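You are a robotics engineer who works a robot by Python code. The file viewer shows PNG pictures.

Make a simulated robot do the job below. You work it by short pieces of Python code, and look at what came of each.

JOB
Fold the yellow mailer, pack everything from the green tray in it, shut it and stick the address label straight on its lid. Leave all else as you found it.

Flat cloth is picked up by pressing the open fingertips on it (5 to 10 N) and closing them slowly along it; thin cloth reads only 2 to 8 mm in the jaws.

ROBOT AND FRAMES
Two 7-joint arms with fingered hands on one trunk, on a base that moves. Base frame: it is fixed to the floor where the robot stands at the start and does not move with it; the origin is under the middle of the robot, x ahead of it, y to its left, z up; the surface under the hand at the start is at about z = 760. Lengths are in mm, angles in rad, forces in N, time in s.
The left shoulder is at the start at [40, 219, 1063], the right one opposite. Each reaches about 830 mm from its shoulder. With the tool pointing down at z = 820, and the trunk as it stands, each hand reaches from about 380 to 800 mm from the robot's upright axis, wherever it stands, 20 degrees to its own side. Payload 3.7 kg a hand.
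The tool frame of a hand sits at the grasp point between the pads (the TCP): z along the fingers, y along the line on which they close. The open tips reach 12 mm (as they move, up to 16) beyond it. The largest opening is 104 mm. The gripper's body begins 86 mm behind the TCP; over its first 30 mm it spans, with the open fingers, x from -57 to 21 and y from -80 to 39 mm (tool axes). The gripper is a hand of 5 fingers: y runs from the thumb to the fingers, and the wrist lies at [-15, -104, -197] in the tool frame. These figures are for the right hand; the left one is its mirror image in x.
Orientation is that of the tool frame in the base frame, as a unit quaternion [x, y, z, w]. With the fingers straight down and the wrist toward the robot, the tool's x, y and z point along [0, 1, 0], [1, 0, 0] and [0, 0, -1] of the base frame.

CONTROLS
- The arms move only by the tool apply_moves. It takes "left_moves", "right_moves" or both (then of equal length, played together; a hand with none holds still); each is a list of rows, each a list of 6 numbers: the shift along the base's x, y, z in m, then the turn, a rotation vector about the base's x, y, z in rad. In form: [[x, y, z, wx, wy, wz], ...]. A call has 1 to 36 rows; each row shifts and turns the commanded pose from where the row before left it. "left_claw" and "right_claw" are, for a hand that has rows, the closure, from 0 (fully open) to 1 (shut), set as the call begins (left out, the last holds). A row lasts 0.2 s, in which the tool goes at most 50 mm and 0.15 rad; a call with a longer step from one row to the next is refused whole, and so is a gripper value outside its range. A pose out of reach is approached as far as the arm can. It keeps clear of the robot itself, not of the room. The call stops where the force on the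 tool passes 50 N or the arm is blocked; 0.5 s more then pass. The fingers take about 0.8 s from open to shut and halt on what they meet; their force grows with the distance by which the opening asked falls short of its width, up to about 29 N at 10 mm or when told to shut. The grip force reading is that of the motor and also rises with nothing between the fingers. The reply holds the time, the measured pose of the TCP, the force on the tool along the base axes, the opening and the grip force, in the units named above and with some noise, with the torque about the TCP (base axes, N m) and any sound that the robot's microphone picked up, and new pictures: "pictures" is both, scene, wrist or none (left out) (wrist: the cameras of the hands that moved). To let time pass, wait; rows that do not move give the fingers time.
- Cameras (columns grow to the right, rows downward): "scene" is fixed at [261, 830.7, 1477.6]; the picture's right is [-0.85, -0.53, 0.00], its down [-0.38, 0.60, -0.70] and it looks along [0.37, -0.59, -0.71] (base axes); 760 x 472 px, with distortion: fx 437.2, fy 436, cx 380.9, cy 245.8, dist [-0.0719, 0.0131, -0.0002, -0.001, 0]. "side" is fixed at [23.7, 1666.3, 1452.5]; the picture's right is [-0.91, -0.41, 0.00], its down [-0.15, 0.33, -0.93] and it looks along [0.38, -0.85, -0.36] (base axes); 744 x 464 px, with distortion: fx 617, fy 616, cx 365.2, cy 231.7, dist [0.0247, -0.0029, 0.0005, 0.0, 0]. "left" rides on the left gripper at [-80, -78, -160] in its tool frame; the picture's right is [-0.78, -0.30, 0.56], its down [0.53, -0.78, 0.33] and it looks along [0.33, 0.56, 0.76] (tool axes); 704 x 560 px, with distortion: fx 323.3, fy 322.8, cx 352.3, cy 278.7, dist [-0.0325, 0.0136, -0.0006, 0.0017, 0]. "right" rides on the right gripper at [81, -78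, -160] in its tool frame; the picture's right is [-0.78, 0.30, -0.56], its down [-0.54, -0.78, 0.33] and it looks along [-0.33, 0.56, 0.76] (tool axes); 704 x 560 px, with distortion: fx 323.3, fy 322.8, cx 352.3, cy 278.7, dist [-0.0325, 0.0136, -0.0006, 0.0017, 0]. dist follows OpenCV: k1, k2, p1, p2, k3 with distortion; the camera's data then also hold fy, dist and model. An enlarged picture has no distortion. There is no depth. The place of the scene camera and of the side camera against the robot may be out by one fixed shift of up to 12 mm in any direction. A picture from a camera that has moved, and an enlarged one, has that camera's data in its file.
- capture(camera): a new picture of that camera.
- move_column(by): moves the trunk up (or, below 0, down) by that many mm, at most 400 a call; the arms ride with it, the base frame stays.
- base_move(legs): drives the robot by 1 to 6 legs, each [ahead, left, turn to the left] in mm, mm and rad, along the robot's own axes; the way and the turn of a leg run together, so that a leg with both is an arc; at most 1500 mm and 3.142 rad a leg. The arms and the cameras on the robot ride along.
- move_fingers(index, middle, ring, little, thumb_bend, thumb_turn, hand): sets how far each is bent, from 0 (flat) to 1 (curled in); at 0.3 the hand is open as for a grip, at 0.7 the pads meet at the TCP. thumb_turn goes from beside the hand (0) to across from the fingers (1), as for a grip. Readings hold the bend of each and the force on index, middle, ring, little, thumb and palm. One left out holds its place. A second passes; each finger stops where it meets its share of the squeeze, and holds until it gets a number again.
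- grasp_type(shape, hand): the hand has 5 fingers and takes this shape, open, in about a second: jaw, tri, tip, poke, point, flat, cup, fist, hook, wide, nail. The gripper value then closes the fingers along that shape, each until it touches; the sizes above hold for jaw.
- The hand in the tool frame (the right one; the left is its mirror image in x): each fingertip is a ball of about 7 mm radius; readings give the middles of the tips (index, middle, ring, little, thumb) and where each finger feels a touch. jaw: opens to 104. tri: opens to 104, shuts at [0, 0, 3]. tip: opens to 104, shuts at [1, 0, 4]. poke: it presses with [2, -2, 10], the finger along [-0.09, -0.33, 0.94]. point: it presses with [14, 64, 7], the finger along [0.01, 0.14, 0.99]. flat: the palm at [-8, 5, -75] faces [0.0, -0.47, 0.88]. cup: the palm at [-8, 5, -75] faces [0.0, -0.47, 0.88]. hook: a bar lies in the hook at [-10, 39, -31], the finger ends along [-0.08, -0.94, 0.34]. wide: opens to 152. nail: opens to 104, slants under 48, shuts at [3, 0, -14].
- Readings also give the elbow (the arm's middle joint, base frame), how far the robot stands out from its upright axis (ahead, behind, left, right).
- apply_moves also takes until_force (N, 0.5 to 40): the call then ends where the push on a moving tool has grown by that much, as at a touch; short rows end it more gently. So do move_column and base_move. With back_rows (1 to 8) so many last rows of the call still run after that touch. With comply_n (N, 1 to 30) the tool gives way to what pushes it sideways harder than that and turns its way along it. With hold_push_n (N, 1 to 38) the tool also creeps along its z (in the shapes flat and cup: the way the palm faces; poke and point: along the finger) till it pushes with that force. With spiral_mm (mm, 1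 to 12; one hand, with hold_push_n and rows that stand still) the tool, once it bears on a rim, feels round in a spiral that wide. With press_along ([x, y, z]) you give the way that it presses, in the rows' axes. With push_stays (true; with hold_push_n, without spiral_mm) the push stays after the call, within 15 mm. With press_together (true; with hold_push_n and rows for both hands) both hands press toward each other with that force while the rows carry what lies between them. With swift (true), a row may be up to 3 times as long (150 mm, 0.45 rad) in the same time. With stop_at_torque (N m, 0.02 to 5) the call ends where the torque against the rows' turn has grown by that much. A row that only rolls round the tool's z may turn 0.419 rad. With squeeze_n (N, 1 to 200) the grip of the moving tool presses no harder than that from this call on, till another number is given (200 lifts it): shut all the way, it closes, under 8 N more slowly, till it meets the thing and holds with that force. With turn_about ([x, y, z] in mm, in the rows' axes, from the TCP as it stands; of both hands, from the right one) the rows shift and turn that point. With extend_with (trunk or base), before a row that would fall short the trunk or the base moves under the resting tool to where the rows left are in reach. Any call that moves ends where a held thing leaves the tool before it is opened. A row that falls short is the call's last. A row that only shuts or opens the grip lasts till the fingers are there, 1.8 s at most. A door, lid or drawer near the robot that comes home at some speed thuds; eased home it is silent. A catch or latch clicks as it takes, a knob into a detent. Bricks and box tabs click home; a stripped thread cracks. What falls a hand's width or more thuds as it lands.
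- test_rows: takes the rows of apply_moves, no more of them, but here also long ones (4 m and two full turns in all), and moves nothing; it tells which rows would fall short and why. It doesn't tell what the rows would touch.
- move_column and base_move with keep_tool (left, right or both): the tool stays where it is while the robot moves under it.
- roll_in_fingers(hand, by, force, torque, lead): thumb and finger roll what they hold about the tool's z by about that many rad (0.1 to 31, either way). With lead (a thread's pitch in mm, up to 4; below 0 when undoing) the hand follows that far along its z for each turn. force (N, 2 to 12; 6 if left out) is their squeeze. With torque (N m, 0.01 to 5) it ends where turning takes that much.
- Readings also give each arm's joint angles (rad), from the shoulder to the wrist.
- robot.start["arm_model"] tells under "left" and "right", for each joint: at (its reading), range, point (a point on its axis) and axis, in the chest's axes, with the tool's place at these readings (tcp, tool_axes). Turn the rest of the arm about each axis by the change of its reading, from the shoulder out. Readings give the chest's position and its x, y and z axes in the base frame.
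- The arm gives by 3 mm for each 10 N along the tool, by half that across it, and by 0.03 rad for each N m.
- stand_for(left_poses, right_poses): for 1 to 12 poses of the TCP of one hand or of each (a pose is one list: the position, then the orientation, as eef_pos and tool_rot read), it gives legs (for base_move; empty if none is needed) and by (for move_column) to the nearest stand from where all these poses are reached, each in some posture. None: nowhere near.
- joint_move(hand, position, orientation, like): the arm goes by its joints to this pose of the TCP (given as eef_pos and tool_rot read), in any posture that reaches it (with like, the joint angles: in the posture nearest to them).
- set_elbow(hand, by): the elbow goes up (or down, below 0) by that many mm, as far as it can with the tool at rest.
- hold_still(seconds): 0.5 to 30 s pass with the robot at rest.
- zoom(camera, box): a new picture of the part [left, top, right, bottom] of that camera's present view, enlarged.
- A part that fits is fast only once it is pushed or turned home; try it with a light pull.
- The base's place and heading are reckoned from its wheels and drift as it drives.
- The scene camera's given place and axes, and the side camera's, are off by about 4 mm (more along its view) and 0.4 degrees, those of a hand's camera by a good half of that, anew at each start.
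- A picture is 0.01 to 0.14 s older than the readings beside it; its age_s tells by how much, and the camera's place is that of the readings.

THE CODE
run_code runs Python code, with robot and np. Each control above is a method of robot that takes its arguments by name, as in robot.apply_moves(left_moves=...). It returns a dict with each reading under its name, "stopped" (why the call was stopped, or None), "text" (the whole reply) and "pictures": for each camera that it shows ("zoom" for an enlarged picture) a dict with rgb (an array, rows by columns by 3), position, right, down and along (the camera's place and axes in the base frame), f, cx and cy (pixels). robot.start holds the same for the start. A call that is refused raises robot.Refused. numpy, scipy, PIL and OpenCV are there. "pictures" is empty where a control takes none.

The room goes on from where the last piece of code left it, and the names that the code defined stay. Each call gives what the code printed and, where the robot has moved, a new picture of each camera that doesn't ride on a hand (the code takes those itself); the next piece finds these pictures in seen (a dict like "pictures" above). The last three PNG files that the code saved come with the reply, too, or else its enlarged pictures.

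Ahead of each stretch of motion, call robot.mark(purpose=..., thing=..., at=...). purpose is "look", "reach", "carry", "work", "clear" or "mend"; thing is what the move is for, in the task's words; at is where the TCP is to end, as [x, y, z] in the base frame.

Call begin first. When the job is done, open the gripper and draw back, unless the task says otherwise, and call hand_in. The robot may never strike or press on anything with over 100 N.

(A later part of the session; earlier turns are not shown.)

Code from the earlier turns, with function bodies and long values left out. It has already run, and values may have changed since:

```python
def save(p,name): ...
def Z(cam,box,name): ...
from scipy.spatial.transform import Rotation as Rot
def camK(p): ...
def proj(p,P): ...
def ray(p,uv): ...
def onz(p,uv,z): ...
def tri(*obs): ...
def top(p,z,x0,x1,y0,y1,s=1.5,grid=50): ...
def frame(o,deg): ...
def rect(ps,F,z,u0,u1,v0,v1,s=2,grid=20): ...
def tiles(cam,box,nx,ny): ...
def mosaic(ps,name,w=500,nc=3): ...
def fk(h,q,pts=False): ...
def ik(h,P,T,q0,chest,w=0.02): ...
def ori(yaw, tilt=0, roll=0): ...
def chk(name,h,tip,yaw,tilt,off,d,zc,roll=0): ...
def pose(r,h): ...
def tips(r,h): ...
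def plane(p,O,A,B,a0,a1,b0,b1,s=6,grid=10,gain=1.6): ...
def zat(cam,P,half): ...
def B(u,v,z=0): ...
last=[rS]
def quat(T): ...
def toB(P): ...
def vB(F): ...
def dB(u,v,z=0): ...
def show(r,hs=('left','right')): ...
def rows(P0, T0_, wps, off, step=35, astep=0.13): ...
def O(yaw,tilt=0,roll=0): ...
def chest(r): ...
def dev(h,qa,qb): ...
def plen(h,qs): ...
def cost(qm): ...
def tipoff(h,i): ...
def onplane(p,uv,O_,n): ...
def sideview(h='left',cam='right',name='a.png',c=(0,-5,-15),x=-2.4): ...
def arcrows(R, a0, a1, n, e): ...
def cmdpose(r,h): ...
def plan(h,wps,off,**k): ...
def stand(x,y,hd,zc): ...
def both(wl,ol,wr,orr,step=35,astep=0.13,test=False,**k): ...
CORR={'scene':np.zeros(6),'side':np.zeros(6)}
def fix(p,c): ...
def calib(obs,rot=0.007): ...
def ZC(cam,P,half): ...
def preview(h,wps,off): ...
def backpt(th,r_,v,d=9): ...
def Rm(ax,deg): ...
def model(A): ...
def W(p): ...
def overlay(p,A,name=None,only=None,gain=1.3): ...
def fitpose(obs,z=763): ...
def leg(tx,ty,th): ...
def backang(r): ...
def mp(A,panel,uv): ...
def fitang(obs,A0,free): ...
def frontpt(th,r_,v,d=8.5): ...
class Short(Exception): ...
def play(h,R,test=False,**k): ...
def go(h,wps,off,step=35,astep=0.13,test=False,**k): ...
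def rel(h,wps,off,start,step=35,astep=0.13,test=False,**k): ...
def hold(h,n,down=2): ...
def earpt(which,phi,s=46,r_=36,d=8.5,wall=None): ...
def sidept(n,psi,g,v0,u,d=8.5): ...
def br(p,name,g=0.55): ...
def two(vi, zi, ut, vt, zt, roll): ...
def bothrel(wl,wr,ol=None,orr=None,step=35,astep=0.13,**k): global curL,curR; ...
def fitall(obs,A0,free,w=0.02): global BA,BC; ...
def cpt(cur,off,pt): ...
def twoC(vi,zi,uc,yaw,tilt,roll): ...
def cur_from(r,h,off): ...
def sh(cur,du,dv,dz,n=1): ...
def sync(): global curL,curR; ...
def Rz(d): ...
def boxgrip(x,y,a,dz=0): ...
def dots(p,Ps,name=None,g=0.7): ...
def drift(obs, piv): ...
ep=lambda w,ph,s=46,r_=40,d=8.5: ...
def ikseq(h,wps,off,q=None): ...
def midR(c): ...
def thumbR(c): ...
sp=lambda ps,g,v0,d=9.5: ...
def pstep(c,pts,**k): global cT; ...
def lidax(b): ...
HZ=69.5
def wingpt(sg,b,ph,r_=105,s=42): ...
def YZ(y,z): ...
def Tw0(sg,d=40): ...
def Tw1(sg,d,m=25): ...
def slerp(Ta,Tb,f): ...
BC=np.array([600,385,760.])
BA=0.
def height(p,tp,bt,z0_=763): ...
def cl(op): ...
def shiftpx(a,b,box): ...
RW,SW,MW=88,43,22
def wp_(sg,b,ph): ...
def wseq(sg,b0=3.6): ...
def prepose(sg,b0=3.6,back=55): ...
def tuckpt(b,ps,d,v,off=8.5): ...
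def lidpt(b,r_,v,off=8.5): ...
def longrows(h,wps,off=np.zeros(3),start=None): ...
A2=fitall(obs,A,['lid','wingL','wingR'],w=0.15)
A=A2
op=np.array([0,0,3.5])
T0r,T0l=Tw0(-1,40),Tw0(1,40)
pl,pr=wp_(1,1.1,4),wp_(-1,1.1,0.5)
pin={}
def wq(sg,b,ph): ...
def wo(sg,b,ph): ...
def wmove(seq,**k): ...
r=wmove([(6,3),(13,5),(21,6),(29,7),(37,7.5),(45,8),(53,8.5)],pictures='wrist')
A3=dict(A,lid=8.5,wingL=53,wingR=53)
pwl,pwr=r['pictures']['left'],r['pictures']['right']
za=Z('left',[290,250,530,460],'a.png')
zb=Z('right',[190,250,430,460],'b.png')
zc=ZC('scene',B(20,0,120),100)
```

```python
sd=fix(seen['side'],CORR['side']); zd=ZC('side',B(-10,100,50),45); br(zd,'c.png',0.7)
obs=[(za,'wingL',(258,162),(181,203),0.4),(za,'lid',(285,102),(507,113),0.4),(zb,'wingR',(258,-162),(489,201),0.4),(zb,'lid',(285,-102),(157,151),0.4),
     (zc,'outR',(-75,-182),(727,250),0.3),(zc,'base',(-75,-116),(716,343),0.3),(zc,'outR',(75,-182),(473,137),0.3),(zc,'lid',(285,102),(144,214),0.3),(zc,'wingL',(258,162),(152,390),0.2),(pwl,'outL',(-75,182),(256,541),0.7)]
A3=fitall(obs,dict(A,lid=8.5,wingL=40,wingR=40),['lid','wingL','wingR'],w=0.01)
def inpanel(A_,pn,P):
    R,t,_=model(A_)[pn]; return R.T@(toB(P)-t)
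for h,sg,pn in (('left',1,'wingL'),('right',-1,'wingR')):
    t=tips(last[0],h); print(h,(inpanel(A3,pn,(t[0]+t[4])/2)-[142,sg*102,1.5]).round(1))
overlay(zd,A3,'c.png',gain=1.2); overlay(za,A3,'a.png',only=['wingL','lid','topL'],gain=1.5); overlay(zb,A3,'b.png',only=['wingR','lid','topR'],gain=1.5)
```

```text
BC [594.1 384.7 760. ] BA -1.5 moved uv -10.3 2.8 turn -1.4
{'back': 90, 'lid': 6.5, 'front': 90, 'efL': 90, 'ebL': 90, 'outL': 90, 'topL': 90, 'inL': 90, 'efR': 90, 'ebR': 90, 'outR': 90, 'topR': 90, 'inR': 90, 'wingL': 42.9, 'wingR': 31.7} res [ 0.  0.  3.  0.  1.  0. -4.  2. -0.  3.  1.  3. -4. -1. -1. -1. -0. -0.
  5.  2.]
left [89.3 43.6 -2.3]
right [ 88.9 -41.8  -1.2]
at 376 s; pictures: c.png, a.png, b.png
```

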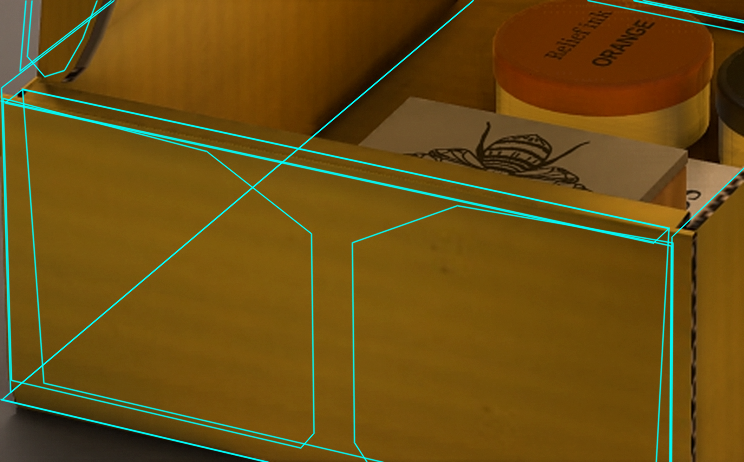

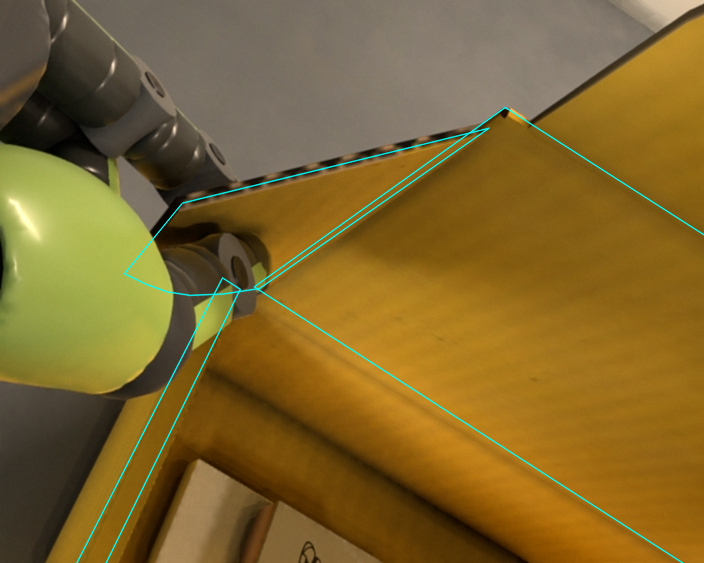

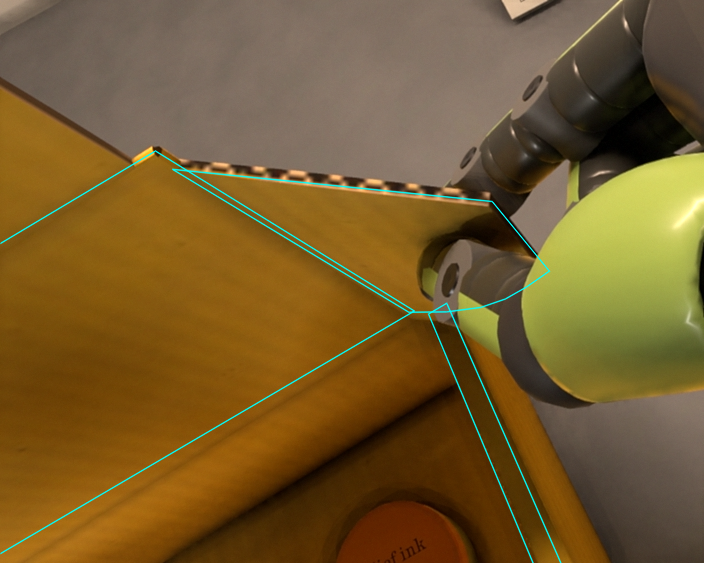

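```python
r=robot.hold_still(seconds=0.5); show(r)
BCn,BAn=BC.copy(),BA; BC=np.array([604.3,381.9,760.]); BA=-0.1
for h,sg in (('left',1),('right',-1)):
    P,T=pose(r,h); Tc=wo(sg,8.5,53); Pc=wq(sg,8.5,53)-Tc@pin[sg]['o']
    print(h,'err',(P-Pc).round(1),'rot err deg',np.degrees(Rot.from_matrix(T@Tc.T).as_rotvec()).round(1),'F',r[h+'_mean force'],r[h+'_torque'])
BC,BA=BCn,BAn
print(r['chest position'])
```

```text
t 376.2 stopped: None
  left tcpB [ 33.9 137.5 157. ] F(uvz) [-0.3  7.5  1.6] ff [19.3, 0.1, 0.1, 0.0, 14.0, 0.1] q [ 0.56  0.5  -0.48  1.9   0.31 -1.22  1.74] elb [243. 739. 898.]
     tipsB [[41.1, 138.3, 155.7], [-1.7, 176.5, 184.9], [-14.3, 185.8, 177.0], [-22.2, 193.0, 170.3], [30.3, 132.4, 155.5]]
  right tcpB [  41.3 -140.   158.1] F(uvz) [-0.9 -8.5  3. ] ff [17.6, 0.1, 0.0, 0.0, 13.6, 0.0] q [ 0.92  0.75 -1.03  1.88  0.4  -1.08  2.18] elb [265. -46. 990.]
     tipsB [[48.0, -141.0, 155.6], [7.7, -180.5, 186.1], [-3.7, -190.4, 176.3], [-12.7, -198.3, 170.8], [37.1, -134.8, 156.0]]
left err [2.4 8.  5.4] rot err deg [ 0.1 -0.4  0.5] F [0.19, 7.5, 2.23] [0.05, -0.01, 0.12]
right err [ 1.  -7.2  3.9] rot err deg [ 0.1 -0.5 -0.7] F [-0.64, -8.51, 3.02] [-0.02, -0.05, -0.07]
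[32.8, 379.3, 1125.4]
at 376 s; pictures: scene, side
```

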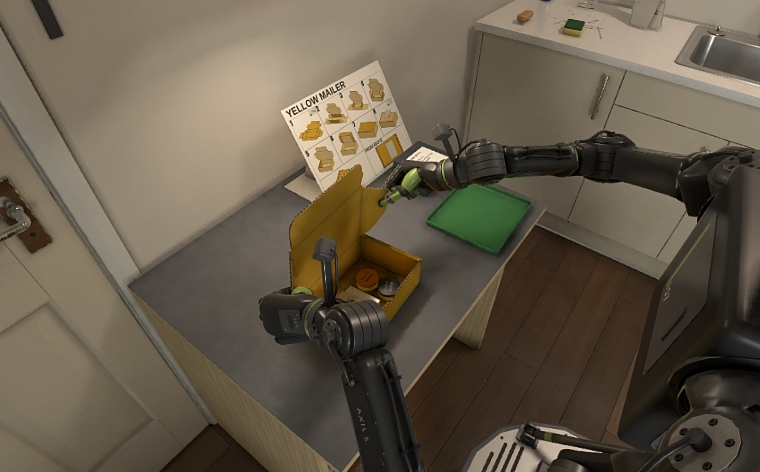

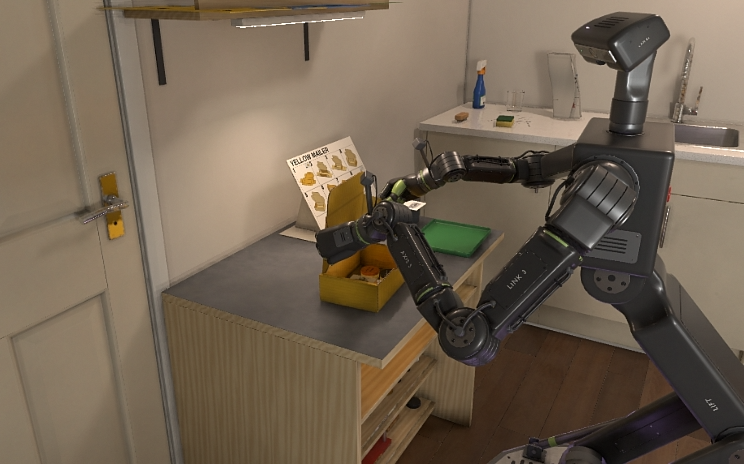

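```python
BC=BC+[-2,0,0]
def pinpt(h): t=tips(last[0],h); return (t[0]+t[4])/2
def pinoff(h): F=np.array(last[0][h+'_fingertips']); return (F[0]+F[4])/2
def both_m(wl,ol,wr,orr,step=35,astep=0.13,**k):
    Rl=rows(*pose(last[0],'left'),wl,ol,step=step,astep=astep); Rr=rows(*pose(last[0],'right'),wr,orr,step=step,astep=astep)
    n=max(len(Rl),len(Rr)); print('rows',len(Rl),len(Rr)); Rl+=[[0]*6]*(n-len(Rl)); Rr+=[[0]*6]*(n-len(Rr))
    t=robot.test_rows(left_moves=Rl,right_moves=Rr)['text']
    if 'every row is in reach' not in t: print(t); raise Short('not run')
    r=robot.apply_moves(left_moves=Rl,right_moves=Rr,**k); show(r); return r
pin[1].update(r=89,s=43.5); pin[-1].update(r=89,s=42)
print(toB(pinpt('left')).round(1),toB(wq(1,6,42)).round(1),toB(pinpt('right')).round(1),toB(wq(-1,6,30)).round(1))
fs=np.linspace(0,1,9)[1:]
dl=pinpt('left')-wq(1,6,42); dr=pinpt('right')-wq(-1,6,30)
wl=[(wq(1,6+4*f,42+48*f)+dl*(1-f),wo(1,6+4*f,53+41*f),1) for f in fs]
wr=[(wq(-1,6+4*f,30+60*f)+dr*(1-f),wo(-1,6+4*f,53+41*f),1) for f in fs]
r=both_m(wl,pinoff('left'),wr,pinoff('right'),pictures='wrist')
print(toB(pinpt('left')).round(1),toB(wl[-1][0]).round(1),toB(pinpt('right')).round(1),toB(wr[-1][0]).round(1))
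pwl,pwr=r['pictures']['left'],r['pictures']['right']; A4=dict(A3,lid=10,wingL=90,wingR=90)
overlay(pwl,A4,'a.png',only=['wingL','wingR','lid','topL','topR']); overlay(pwr,A4,'b.png',only=['wingL','wingR','lid','topL','topR'])
```

```text
[ 37.7 135.4 155.6] [ 35.2 134.3 155. ] [  44.6 -137.8  155.8] [  43.3 -138.4  155.8]
rows 8 8
t 378.3 stopped: None
  left tcpB [ 11.  104.6 150.7] F(uvz) [0.2 9.9 3.9] ff [27.1, 0.0, 0.1, 0.0, 16.9, 0.1] q [ 0.58  0.18 -0.61  1.92 -0.24 -1.71  2.18] elb [259. 642. 874.]
     tipsB [[17.5, 109.5, 146.8], [-38.0, 123.3, 179.2], [-53.4, 125.1, 171.9], [-64.8, 125.8, 165.5], [11.0, 97.5, 152.0]]
  right tcpB [  16.1 -102.4  153.5] F(uvz) [ 0.9 -8.4  2.7] ff [25.1, 0.1, 0.0, 0.0, 17.3, 0.0] q [ 0.91  0.37 -1.05  1.87  0.07 -1.81  2.65] elb [314.  60. 949.]
     tipsB [[21.0, -106.7, 150.3], [-32.7, -120.8, 182.5], [-48.1, -121.9, 173.3], [-60.3, -123.0, 168.4], [15.6, -94.0, 154.8]]
  # left joints allow a turn about the tool's z of: [6.283, -0.698]
  # right joints allow a turn about the tool's z of: [0.873, -2.443]
[ 14.2 103.5 149.4] [ 15.2 102.  149.6] [  18.3 -100.3  152.6] [  16.7 -102.   149.9]
at 378 s; pictures: scene, side, a.png, b.png
```

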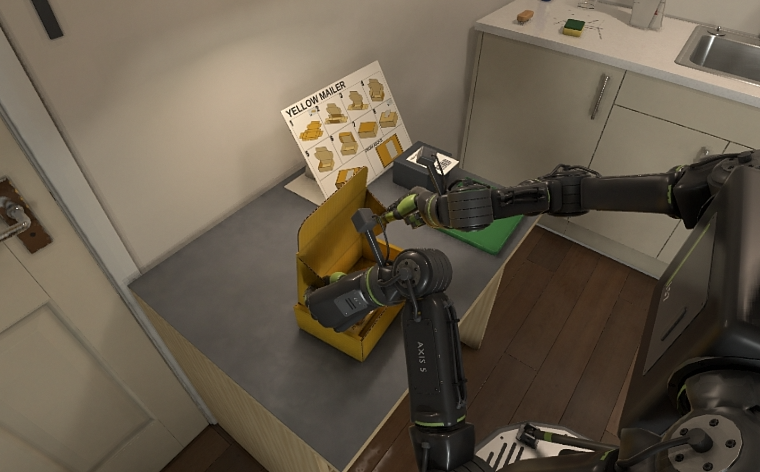

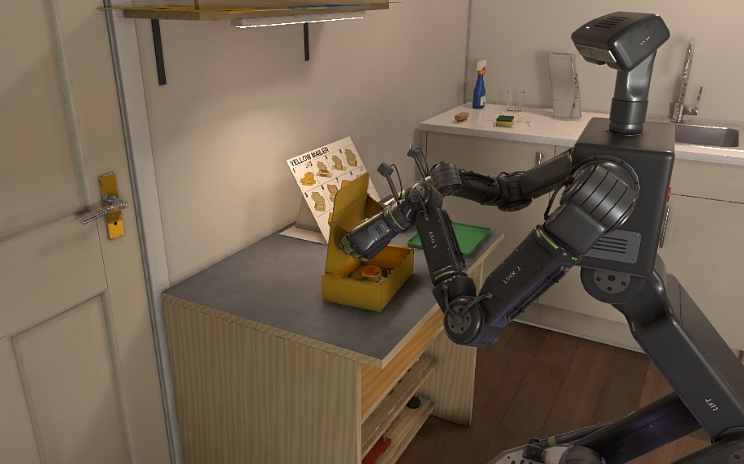

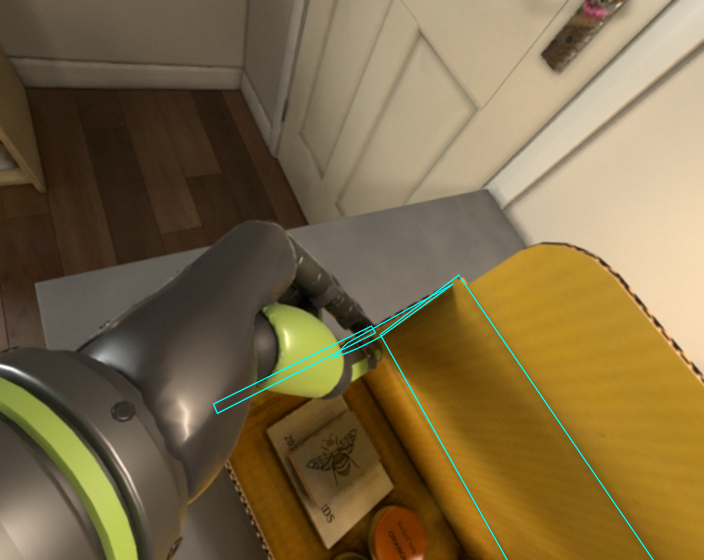

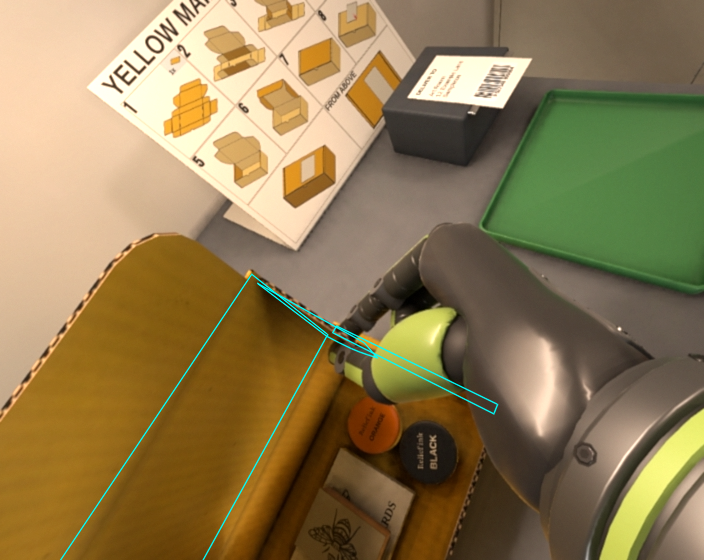

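```python
za=Z('left',[320,255,480,405],'a.png'); zb=Z('right',[230,255,390,405],'b.png')
zd=ZC('side',B(10,100,90),60); br(zd,'c.png',0.7)
for h in ('left','right'): print(r[h+'_torque'],r[h+'_fingertips'],r.get(h+'_touch'))
```

```text
[0.3, -0.23, 0.38] [[-1.1, 7.3, 5.2], [9.0, -3.2, -58.9], [24.4, -4.1, -66.3], [36.5, -5.2, -71.0], [-1.0, -6.9, 1.9]] [[-0.7, 4.4, 5.5], None, None, None, [-2.0, -10.7, -22.7]]
[-0.33, -0.16, -0.36] [[0.7, 6.1, 3.9], [-8.5, -3.2, -58.9], [-25.4, -4.3, -65.0], [-37.0, -5.4, -71.3], [0.7, -8.3, 2.0]] [[2.5, 3.1, 6.2], None, None, None, [2.9, -11.0, -18.3]]
at 378 s; pictures: a.png, b.png, c.png
```

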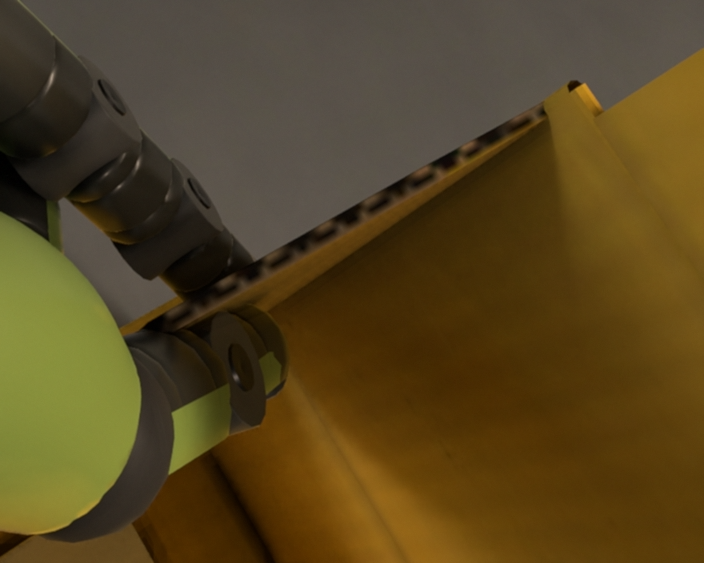

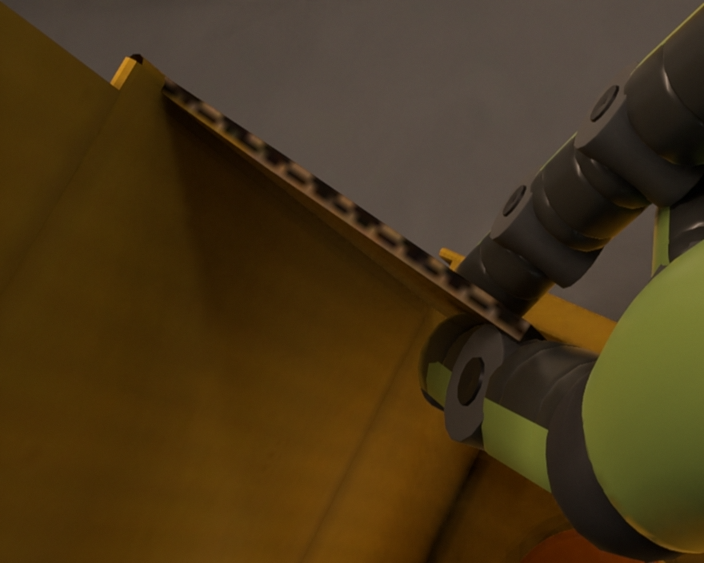

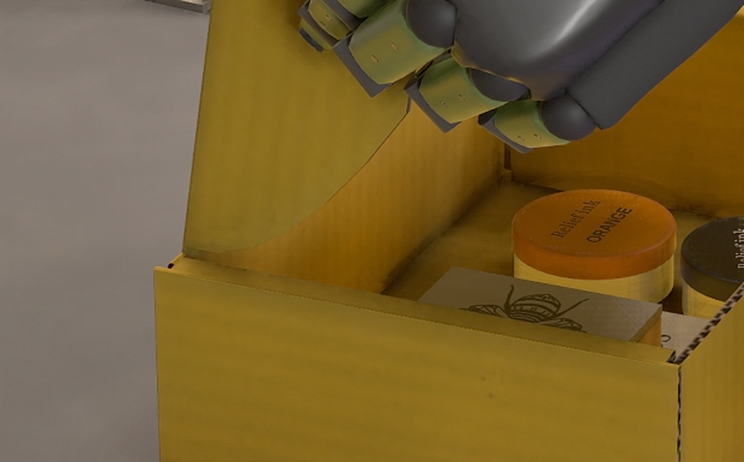

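```python
zc=ZC('scene',B(0,20,100),125); br(zc,'c.png',0.7)
```

```text
at 378 s; pictures: c.png
```

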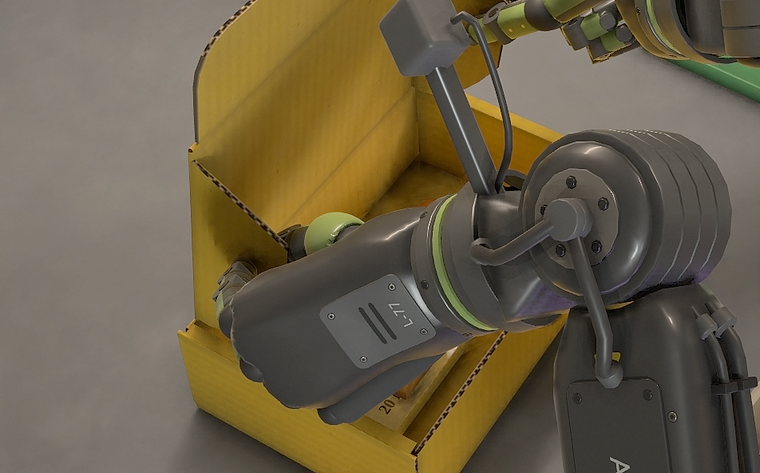

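```python
obs=[(za,'lid',(285,102),(574,86),0.3),(za,'wingL',(258,162),(168,323),0.3),(zb,'wingR',(258,-162),(526,331),0.3),(zb,'lid',(285,-102),(136,58),0.3),(zb,'outR',(75,-182),(442,250),0.3),
     (zc,'outL',(75,182),(179,333),0.4),(zc,'base',(75,116),(197,408),0.4),(zc,'outL',(-75,182),(412,458),0.4),(zc,'lid',(285,102),(191,150),0.4),(zc,'wingL',(258,162),(285,246),0.3),
     (zd,'outL',(75,182),(154,268),0.15),(zd,'outL',(-75,182),(678,366),0.15),(zd,'wingL',(204,162),(408,112),0.15)]
A4=fitall(obs,A4,['lid','wingL','wingR'],w=0.01)
for h,sg,pn in (('left',1,'wingL'),('right',-1,'wingR')):
    t=tips(last[0],h); print(h,(inpanel(A4,pn,t[0])-[142,sg*102,1.5]).round(1),(inpanel(A4,pn,t[4])-[142,sg*102,1.5]).round(1),toB(t[0]).round(1))
overlay(zd,A4,'c.png',gain=1.2,only=['wingL','lid','topL','outL']); overlay(za,A4,'a.png',only=['wingL','lid','topL'],gain=1.5); overlay(zb,A4,'b.png',only=['wingR','lid','topR'],gain=1.5)
```

```text
BC [588.3 381.9 760. ] BA -0.7 moved uv -3.7 -2.9 turn 0.8
{'back': 90, 'lid': 8.1, 'front': 90, 'efL': 90, 'ebL': 90, 'outL': 90, 'topL': 90, 'inL': 90, 'efR': 90, 'ebR': 90, 'outR': 90, 'topR': 90, 'inR': 90, 'wingL': 87.9, 'wingR': 95.3} res [ 4.  4. -5.  3.  1.  1. -5.  1.  2.  0. -1. -1. -2. -1. -2.  3. -2. -1.
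 -0.  1. -1.  0. -1.  2. -1.  0.]
left [83.1 39.8 -8.6] [89.3 45.1  3.5] [ 22.8 112.1 146.8]
right [ 86.6 -38.1  -5.7] [ 91.8 -43.7   6.7] [  23.2 -104.1  150.3]
at 378 s; pictures: c.png, a.png, b.png
```

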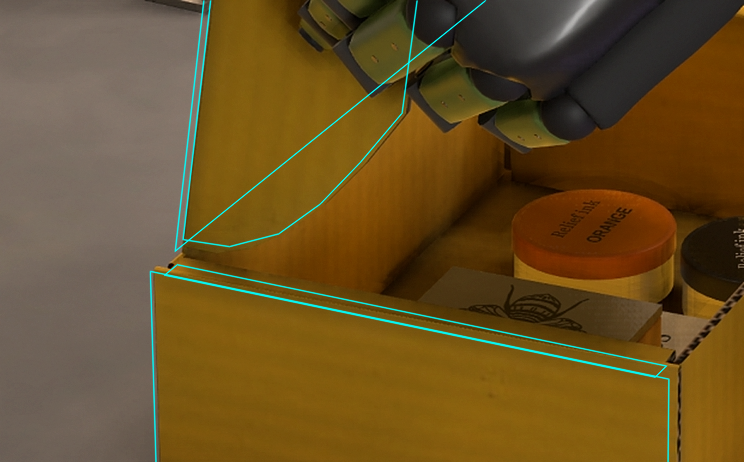

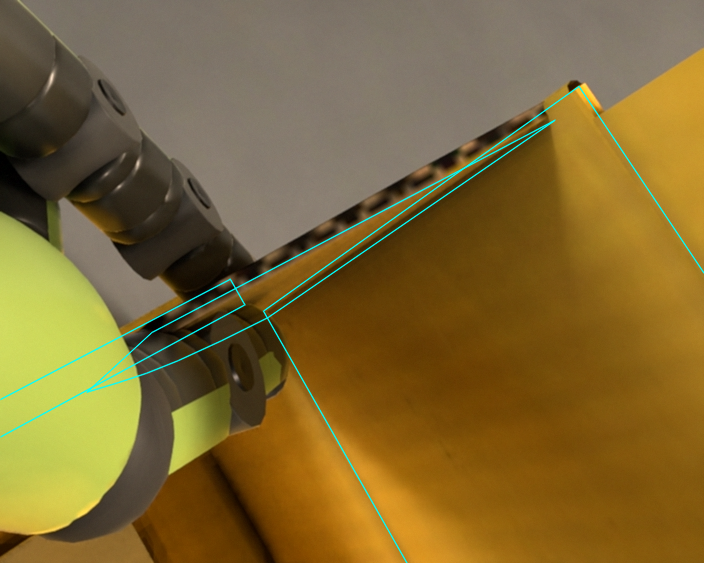

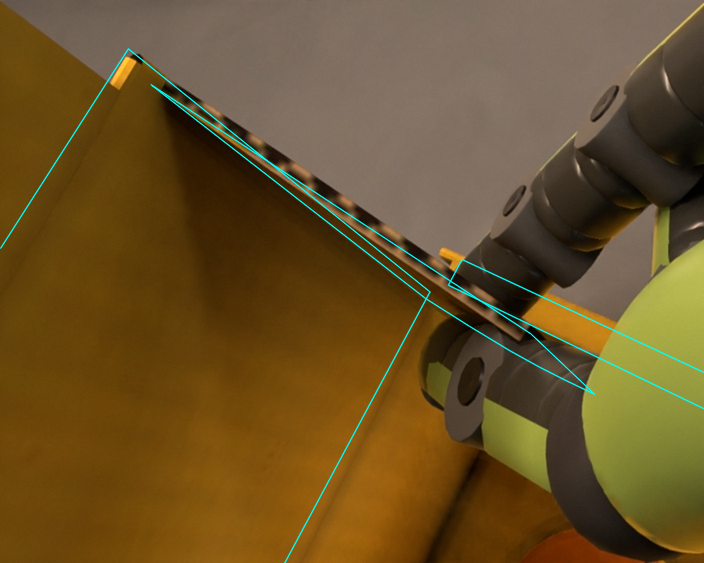

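```python
A=A4
def rotlid(P,db,dv=0):
    p=toB(P)-[73.5,0,HZ]; a=np.radians(db); return B(73.5+p[0]*np.cos(a)-p[2]*np.sin(a),p[1]+dv,HZ+p[0]*np.sin(a)+p[2]*np.cos(a))
pL,pR=pinpt('left'),pinpt('right'); TL,TR=pose(last[0],'left')[1],pose(last[0],'right')[1]
fs=np.linspace(0,1,7)[1:]
wl=[(rotlid(pL,20*f,-2*min(1,2*f))+[0,0,0.8*f],slerp(TL,Tw1(1,24,20),f),1) for f in fs]
wr=[(rotlid(pR,20*f,-1*min(1,2*f))+[0,0,0.8*f],slerp(TR,Tw1(-1,24,20),f),1) for f in fs]
robot.mark(purpose='work',thing='mailer lid with its wings folded in',at=[float(x) for x in rotlid(pR,32)])
r=both_m(wl,pinoff('left'),wr,pinoff('right'),squeeze_n=10,pictures='wrist')
print(toB(pinpt('left')).round(1),toB(wl[-1][0]).round(1),toB(pinpt('right')).round(1),toB(wr[-1][0]).round(1))
for h in ('left','right'): print(r[h+'_torque'],r[h+'_fingertips'],r.get(h+'_touch'))
za=Z('left',[320,235,520,425],'a.png'); zb=Z('right',[190,235,390,425],'b.png')
zd=ZC('side',B(10,100,90),60); br(zd,'c.png',0.7)
```

```text
rows 6 6
t 380.0 stopped: None
  left tcpB [ -7.7 101.9 127.2] F(uvz) [0.2 5.9 4.8] ff [15.1, 0.0, 0.0, 0.1, 9.9, 0.0] q [ 0.38  0.25 -0.73  1.99 -0.55 -1.48  2.43] elb [205. 662. 845.]
     tipsB [[0.7, 106.6, 128.3], [-62.8, 119.5, 142.2], [-75.7, 121.1, 131.2], [-85.1, 121.7, 122.2], [-7.1, 93.2, 129.6]]
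  right tcpB [ -8.9 -99.  128.8] F(uvz) [-1.5 -6.8  0.4] ff [16.4, 0.0, 0.0, 0.1, 10.7, 0.0] q [ 0.66  0.4  -1.09  1.96 -0.37 -1.67  2.74] elb [260.  50. 895.]
     tipsB [[0.0, -103.8, 131.4], [-63.6, -116.7, 144.6], [-76.2, -117.8, 131.8], [-86.8, -119.0, 123.9], [-8.3, -89.0, 131.1]]
  # left joints allow a turn about the tool's z of: [4.014, -1.222]
  # right joints allow a turn about the tool's z of: [1.396, -4.014]
[ -3.2  99.9 128.9] [ -4.6 104.2 126.9] [ -4.2 -96.4 131.3] [ -4.6 -98.7 130.3]
[0.05, -0.06, 0.18] [[-4.5, 6.9, 5.2], [9.0, -3.2, -58.9], [24.4, -4.1, -66.3], [36.5, -5.2, -71.0], [-2.4, -8.3, 2.7]] [[-3.3, 2.8, 6.8], None, None, None, [-3.9, -2.7, 0.4]]
[-0.05, -0.02, -0.27] [[6.1, 7.0, 4.9], [-8.5, -3.2, -58.9], [-25.4, -4.3, -65.0], [-37.0, -5.4, -71.3], [2.4, -9.5, 3.1]] [[6.1, 3.4, 7.7], None, None, None, [2.6, -6.7, -6.0]]
at 380 s; pictures: scene, side, a.png, b.png, c.png
```

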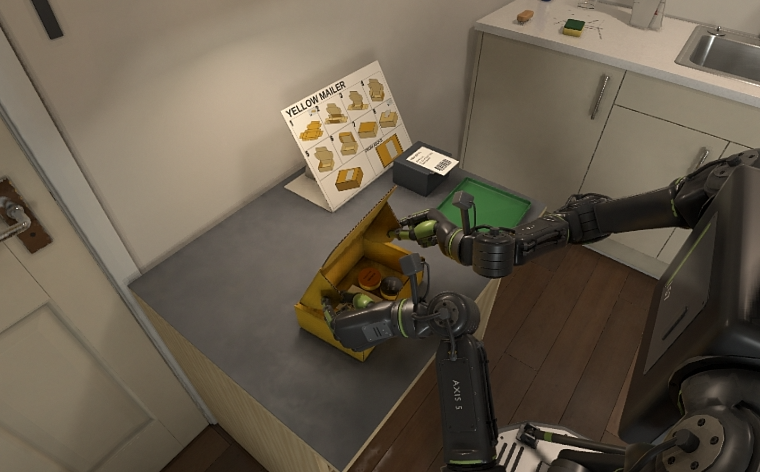

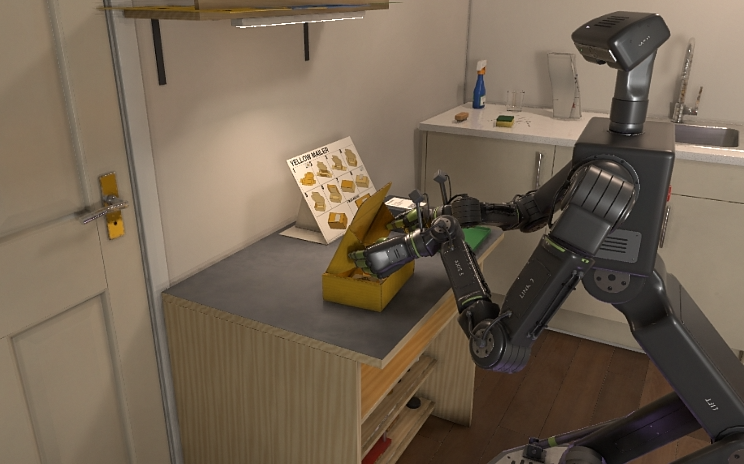

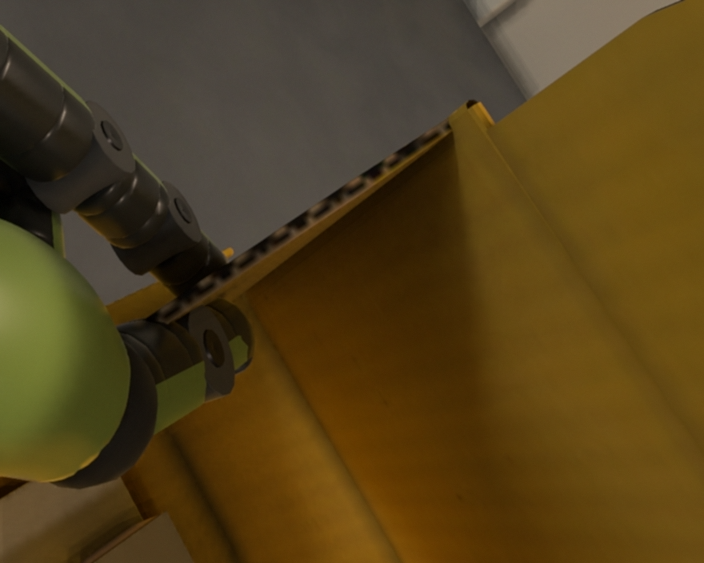

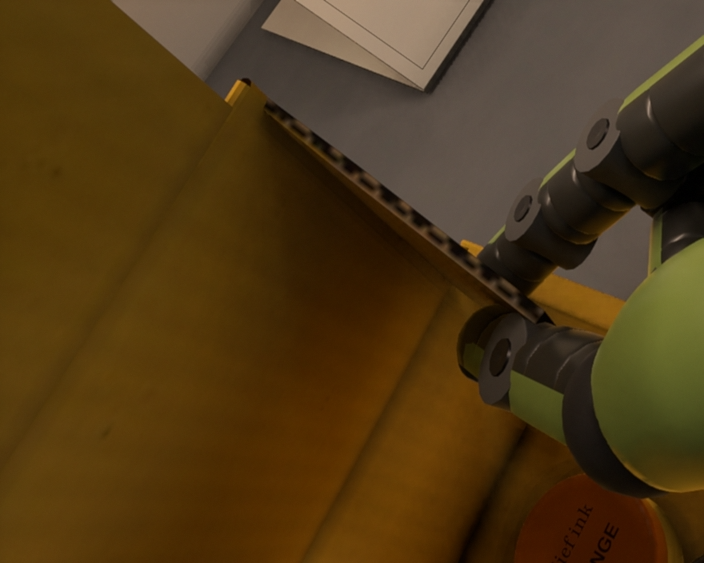

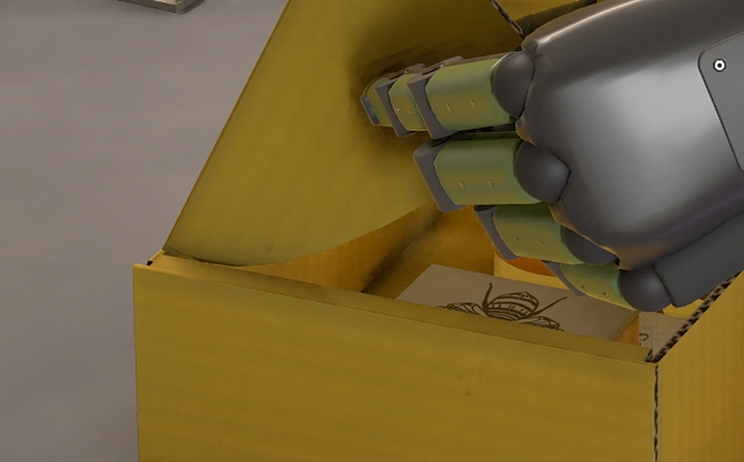

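```python
pL,pR=pinpt('left'),pinpt('right'); TL,TR=pose(last[0],'left')[1],pose(last[0],'right')[1]
fs=np.linspace(0,1,6)[1:]
wl=[(rotlid(pL,16*f,2*f)+[0,0,0.6*f],slerp(TL,Tw1(1,13,20),f),1) for f in fs]
wr=[(rotlid(pR,16*f,-2*f),slerp(TR,Tw1(-1,13,20),f),1) for f in fs]
r=both_m(wl,pinoff('left'),wr,pinoff('right'),pictures='wrist')
print(toB(pinpt('left')).round(1),toB(wl[-1][0]).round(1),toB(pinpt('right')).round(1),toB(wr[-1][0]).round(1))
for h in ('left','right'): print(r[h+'_torque'],r[h+'_fingertips'],r.get(h+'_touch'))
za=Z('left',[320,235,560,425],'a.png'); zb=Z('right',[150,235,390,425],'b.png')
zd=ZC('side',B(-10,80,120),75); br(zd,'c.png',0.7)
```

```text
rows 5 5
t 381.4 stopped: None
  left tcpB [-19.6 101.8 106.6] F(uvz) [1.7 4.8 5.8] ff [14.4, 0.0, 0.0, 0.0, 9.8, 0.0] q [ 0.26  0.3  -0.81  1.92 -0.84 -1.28  2.7 ] elb [168. 677. 831.]
     tipsB [[-11.9, 105.1, 109.0], [-76.6, 119.3, 110.2], [-87.0, 121.1, 96.8], [-94.3, 121.7, 86.0], [-19.5, 93.0, 109.0]]
  right tcpB [ -20.4 -100.   105. ] F(uvz) [ 1.  -6.1  3.1] ff [13.7, 0.1, 0.0, 8.9, 10.1, 0.0] q [ 0.45  0.37 -1.06  1.9  -0.75 -1.48  2.84] elb [212.  56. 858.]
     tipsB [[-12.2, -104.8, 109.4], [-77.3, -117.2, 109.6], [-87.1, -118.3, 94.5], [-95.9, -118.8, 86.3], [-20.2, -90.0, 107.3]]
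  # left joints allow a turn about the tool's z of: [6.283, -1.745]
  # right joints allow a turn about the tool's z of: [1.571, -6.283]
[-15.7  99.1 109. ] [-16.6 101.9 106.1] [-16.2 -97.4 108.4] [-18.2 -98.4 107.5]
[-0.01, -0.06, 0.17] [[-4.0, 5.6, 5.4], [9.0, -3.2, -58.9], [24.4, -4.1, -66.3], [36.5, -5.2, -71.0], [-2.4, -8.3, 2.7]] [[-4.2, 3.0, 6.7], None, None, None, [-3.3, -2.6, 0.2]]
[-0.13, 0.21, -0.11] [[6.1, 7.0, 4.9], [-8.5, -3.2, -58.9], [-25.4, -4.3, -65.0], [-35.4, -6.2, -71.5], [2.4, -9.5, 3.1]] [[6.1, 2.9, 6.2], None, None, [-39.7, -0.7, -48.1], [1.8, -3.2, -2.4]]
at 381 s; pictures: scene, side, a.png, b.png, c.png
```

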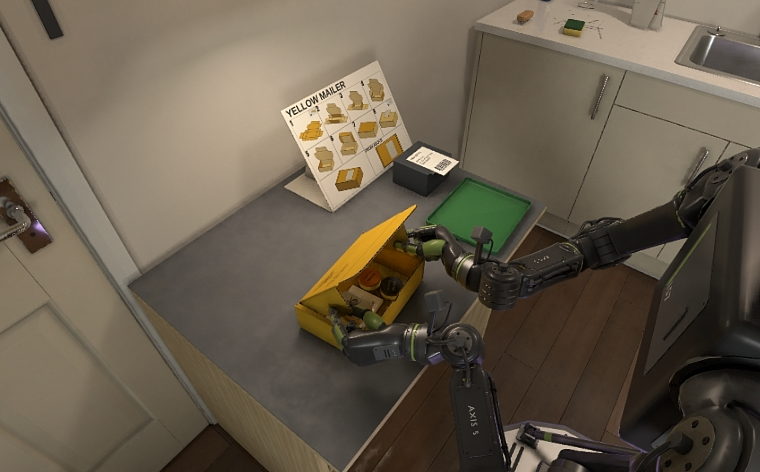

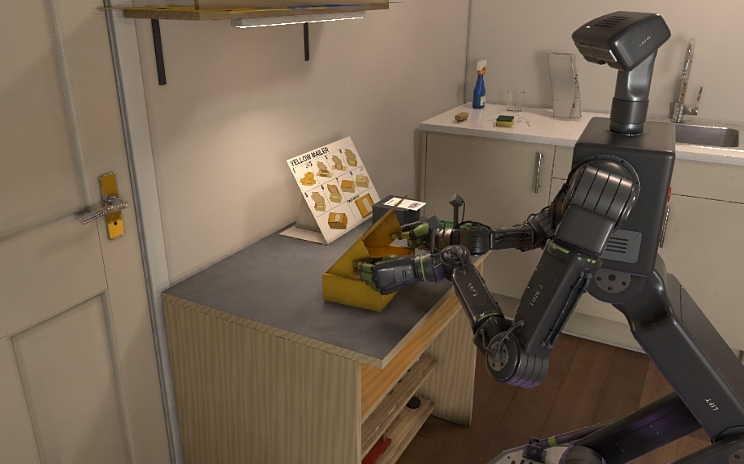

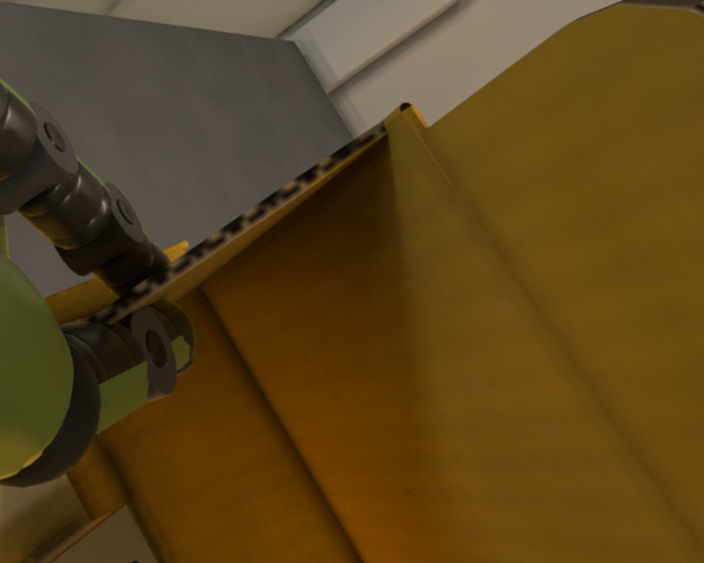

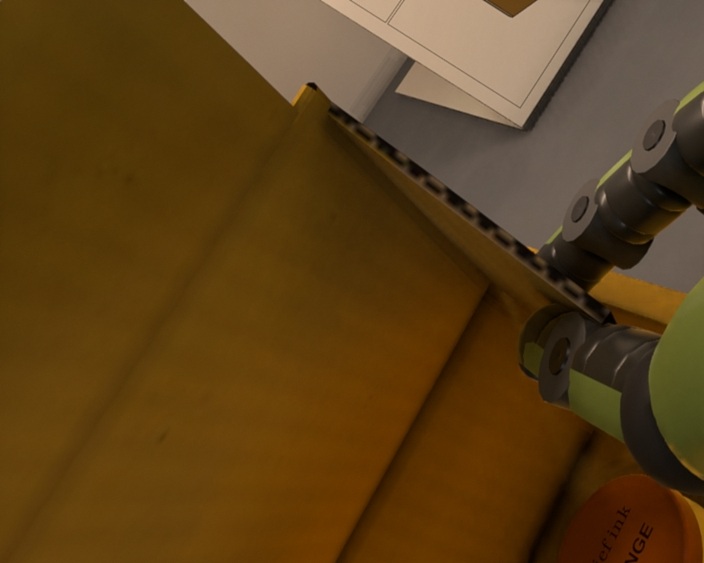

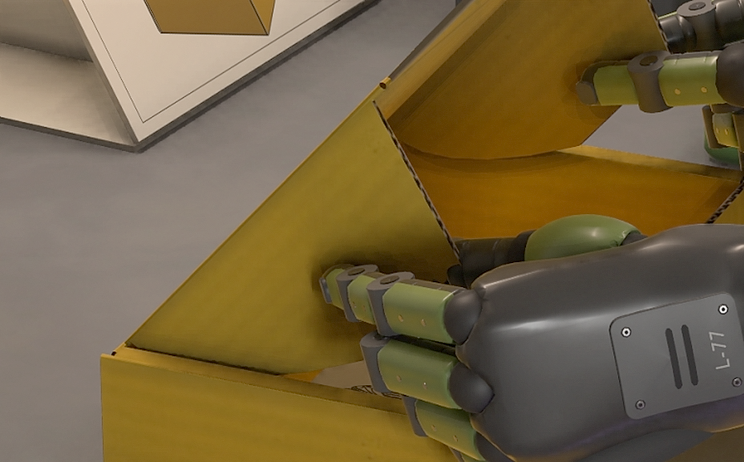

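```python
robot.mark(purpose='clear',thing='right wing of the mailer lid',at=[float(x) for x in B(-60,-135,128)])
pL,pR=pinpt('left'),pinpt('right'); TL,TR=pose(last[0],'left')[1],pose(last[0],'right')[1]
TR2=Tw1(-1,18,24)
r=both_m([(pL+dB(0,3,1),TL,1),(pL+dB(0,6.5,2),TL,1),(pL+dB(0,6.5,2),TL,1)],pinoff('left'),[(pR+dB(0,-4,1),slerp(TR,TR2,0.6),1),(pR+dB(0,-8,2),TR2,1),(pR+dB(0,-8,2),TR2,1)],pinoff('right'))
print(r['left_torque'],r['right_torque'])
r=robot.apply_moves(right_moves=[[0]*6]*2,right_claw=0.82); show(r); print(r['right_grip_width'],r['left_torque'],r.get('left_mean force'))
zd=ZC('side',B(-10,80,120),75); br(zd,'c.png',0.7); zb=Z('right',[150,235,390,425],'b.png')
```

```text
rows 3 3
t 382.2 stopped: None
  left tcpB [-20.5 107.7 105.6] F(uvz) [0.1 3.2 4.2] ff [11.7, 0.0, 0.0, 0.0, 9.1, 0.1] q [ 0.26  0.32 -0.8   1.93 -0.82 -1.27  2.69] elb [166. 684. 835.]
     tipsB [[-13.0, 110.3, 108.5], [-77.3, 125.5, 109.3], [-87.8, 127.4, 95.9], [-95.1, 128.1, 85.1], [-19.6, 98.4, 106.8]]
  right tcpB [ -22.3 -107.6  106.1] F(uvz) [ 0.6 -2.9 -0.7] ff [12.5, 0.1, 0.0, 0.0, 9.4, 0.0] q [ 0.41  0.41 -0.96  1.97 -0.62 -1.4   2.74] elb [199.  45. 857.]
     tipsB [[-13.7, -111.3, 109.7], [-77.4, -128.8, 114.3], [-88.2, -130.2, 99.9], [-97.6, -130.4, 90.8], [-22.9, -98.9, 109.8]]
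  # left joints allow a turn about the tool's z of: [6.283, -1.745]
  # right joints allow a turn about the tool's z of: [1.571, -6.283]
[-0.03, -0.05, 0.08] [0.0, -0.04, -0.17]
t 384.4 stopped: None
  left tcpB [-20.3 107.5 105.2] F(uvz) [1.  2.2 3.2] ff [11.3, 0.0, 0.1, 0.0, 9.2, 0.1] q [ 0.26  0.32 -0.8   1.93 -0.82 -1.27  2.69] elb [163. 684. 834.]
     tipsB [[-14.1, 111.2, 108.2], [-77.1, 125.4, 109.1], [-87.6, 127.2, 95.7], [-95.0, 127.9, 84.9], [-19.5, 98.3, 106.4]]
  right tcpB [ -21.8 -105.   102.9] F(uvz) [-0.8  0.1 -0.5] ff [0.0, 0.0, 0.0, 0.0, 0.0, 0.0] q [ 0.41  0.41 -0.96  1.97 -0.61 -1.4   2.73] elb [199.  48. 861.]
     tipsB [[-11.1, -118.7, 100.9], [-66.9, -120.8, 108.1], [-80.1, -121.7, 95.5], [-90.4, -123.3, 87.6], [-26.2, -88.2, 103.7]]
  # right joints allow a turn about the tool's z of: [1.571, -6.283]
20.0 [-0.01, -0.05, 0.09] [0.89, 2.1, 3.37]
at 384 s; pictures: scene, side, c.png, b.png
```

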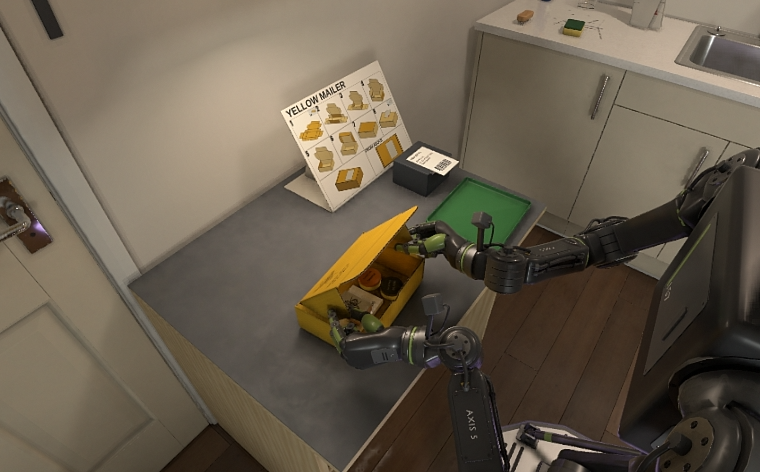

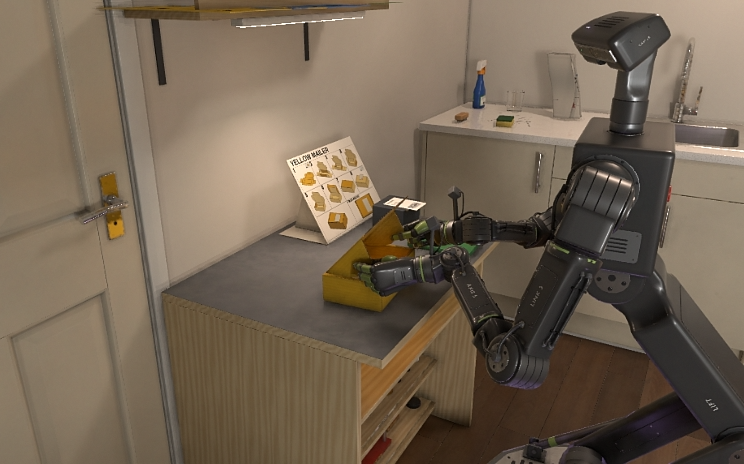

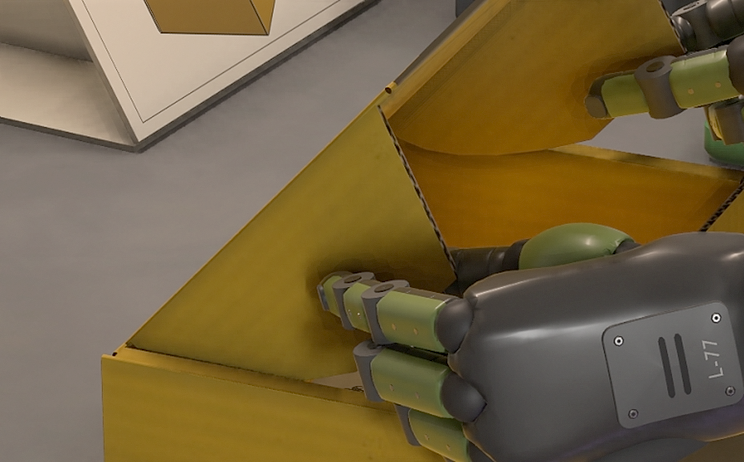

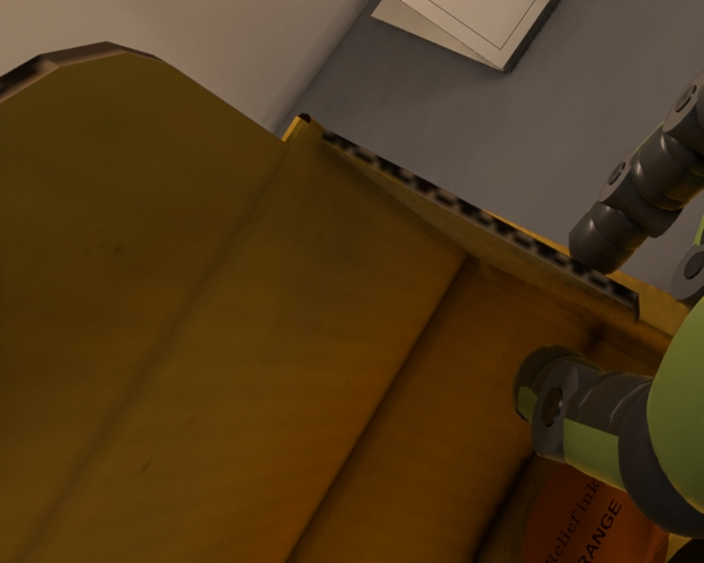

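```python
zc=ZC('scene',B(0,0,110),105); br(zc,'c.png',0.7)
obs=[(zb,'lid',(285,-102),(305,118),0.3),(zb,'wingR',(258,-162),(636,294),0.3),(zd,'outL',(75,182),(102,357),0.2),(zd,'lid',(285,102),(388,88),0.2),(zd,'wingL',(258,162),(454,277),0.2)]
for o in obs: print(proj(o[0],mp(dict(A,lid=44,wingL=88,wingR=87),o[1],o[2])).round(0),o[3])
```

```text
[298. 159.] (305, 118)
[636. 340.] (636, 294)
[ 91. 359.] (102, 357)
[383. 102.] (388, 88)
[450. 294.] (454, 277)
at 384 s; pictures: c.png
```

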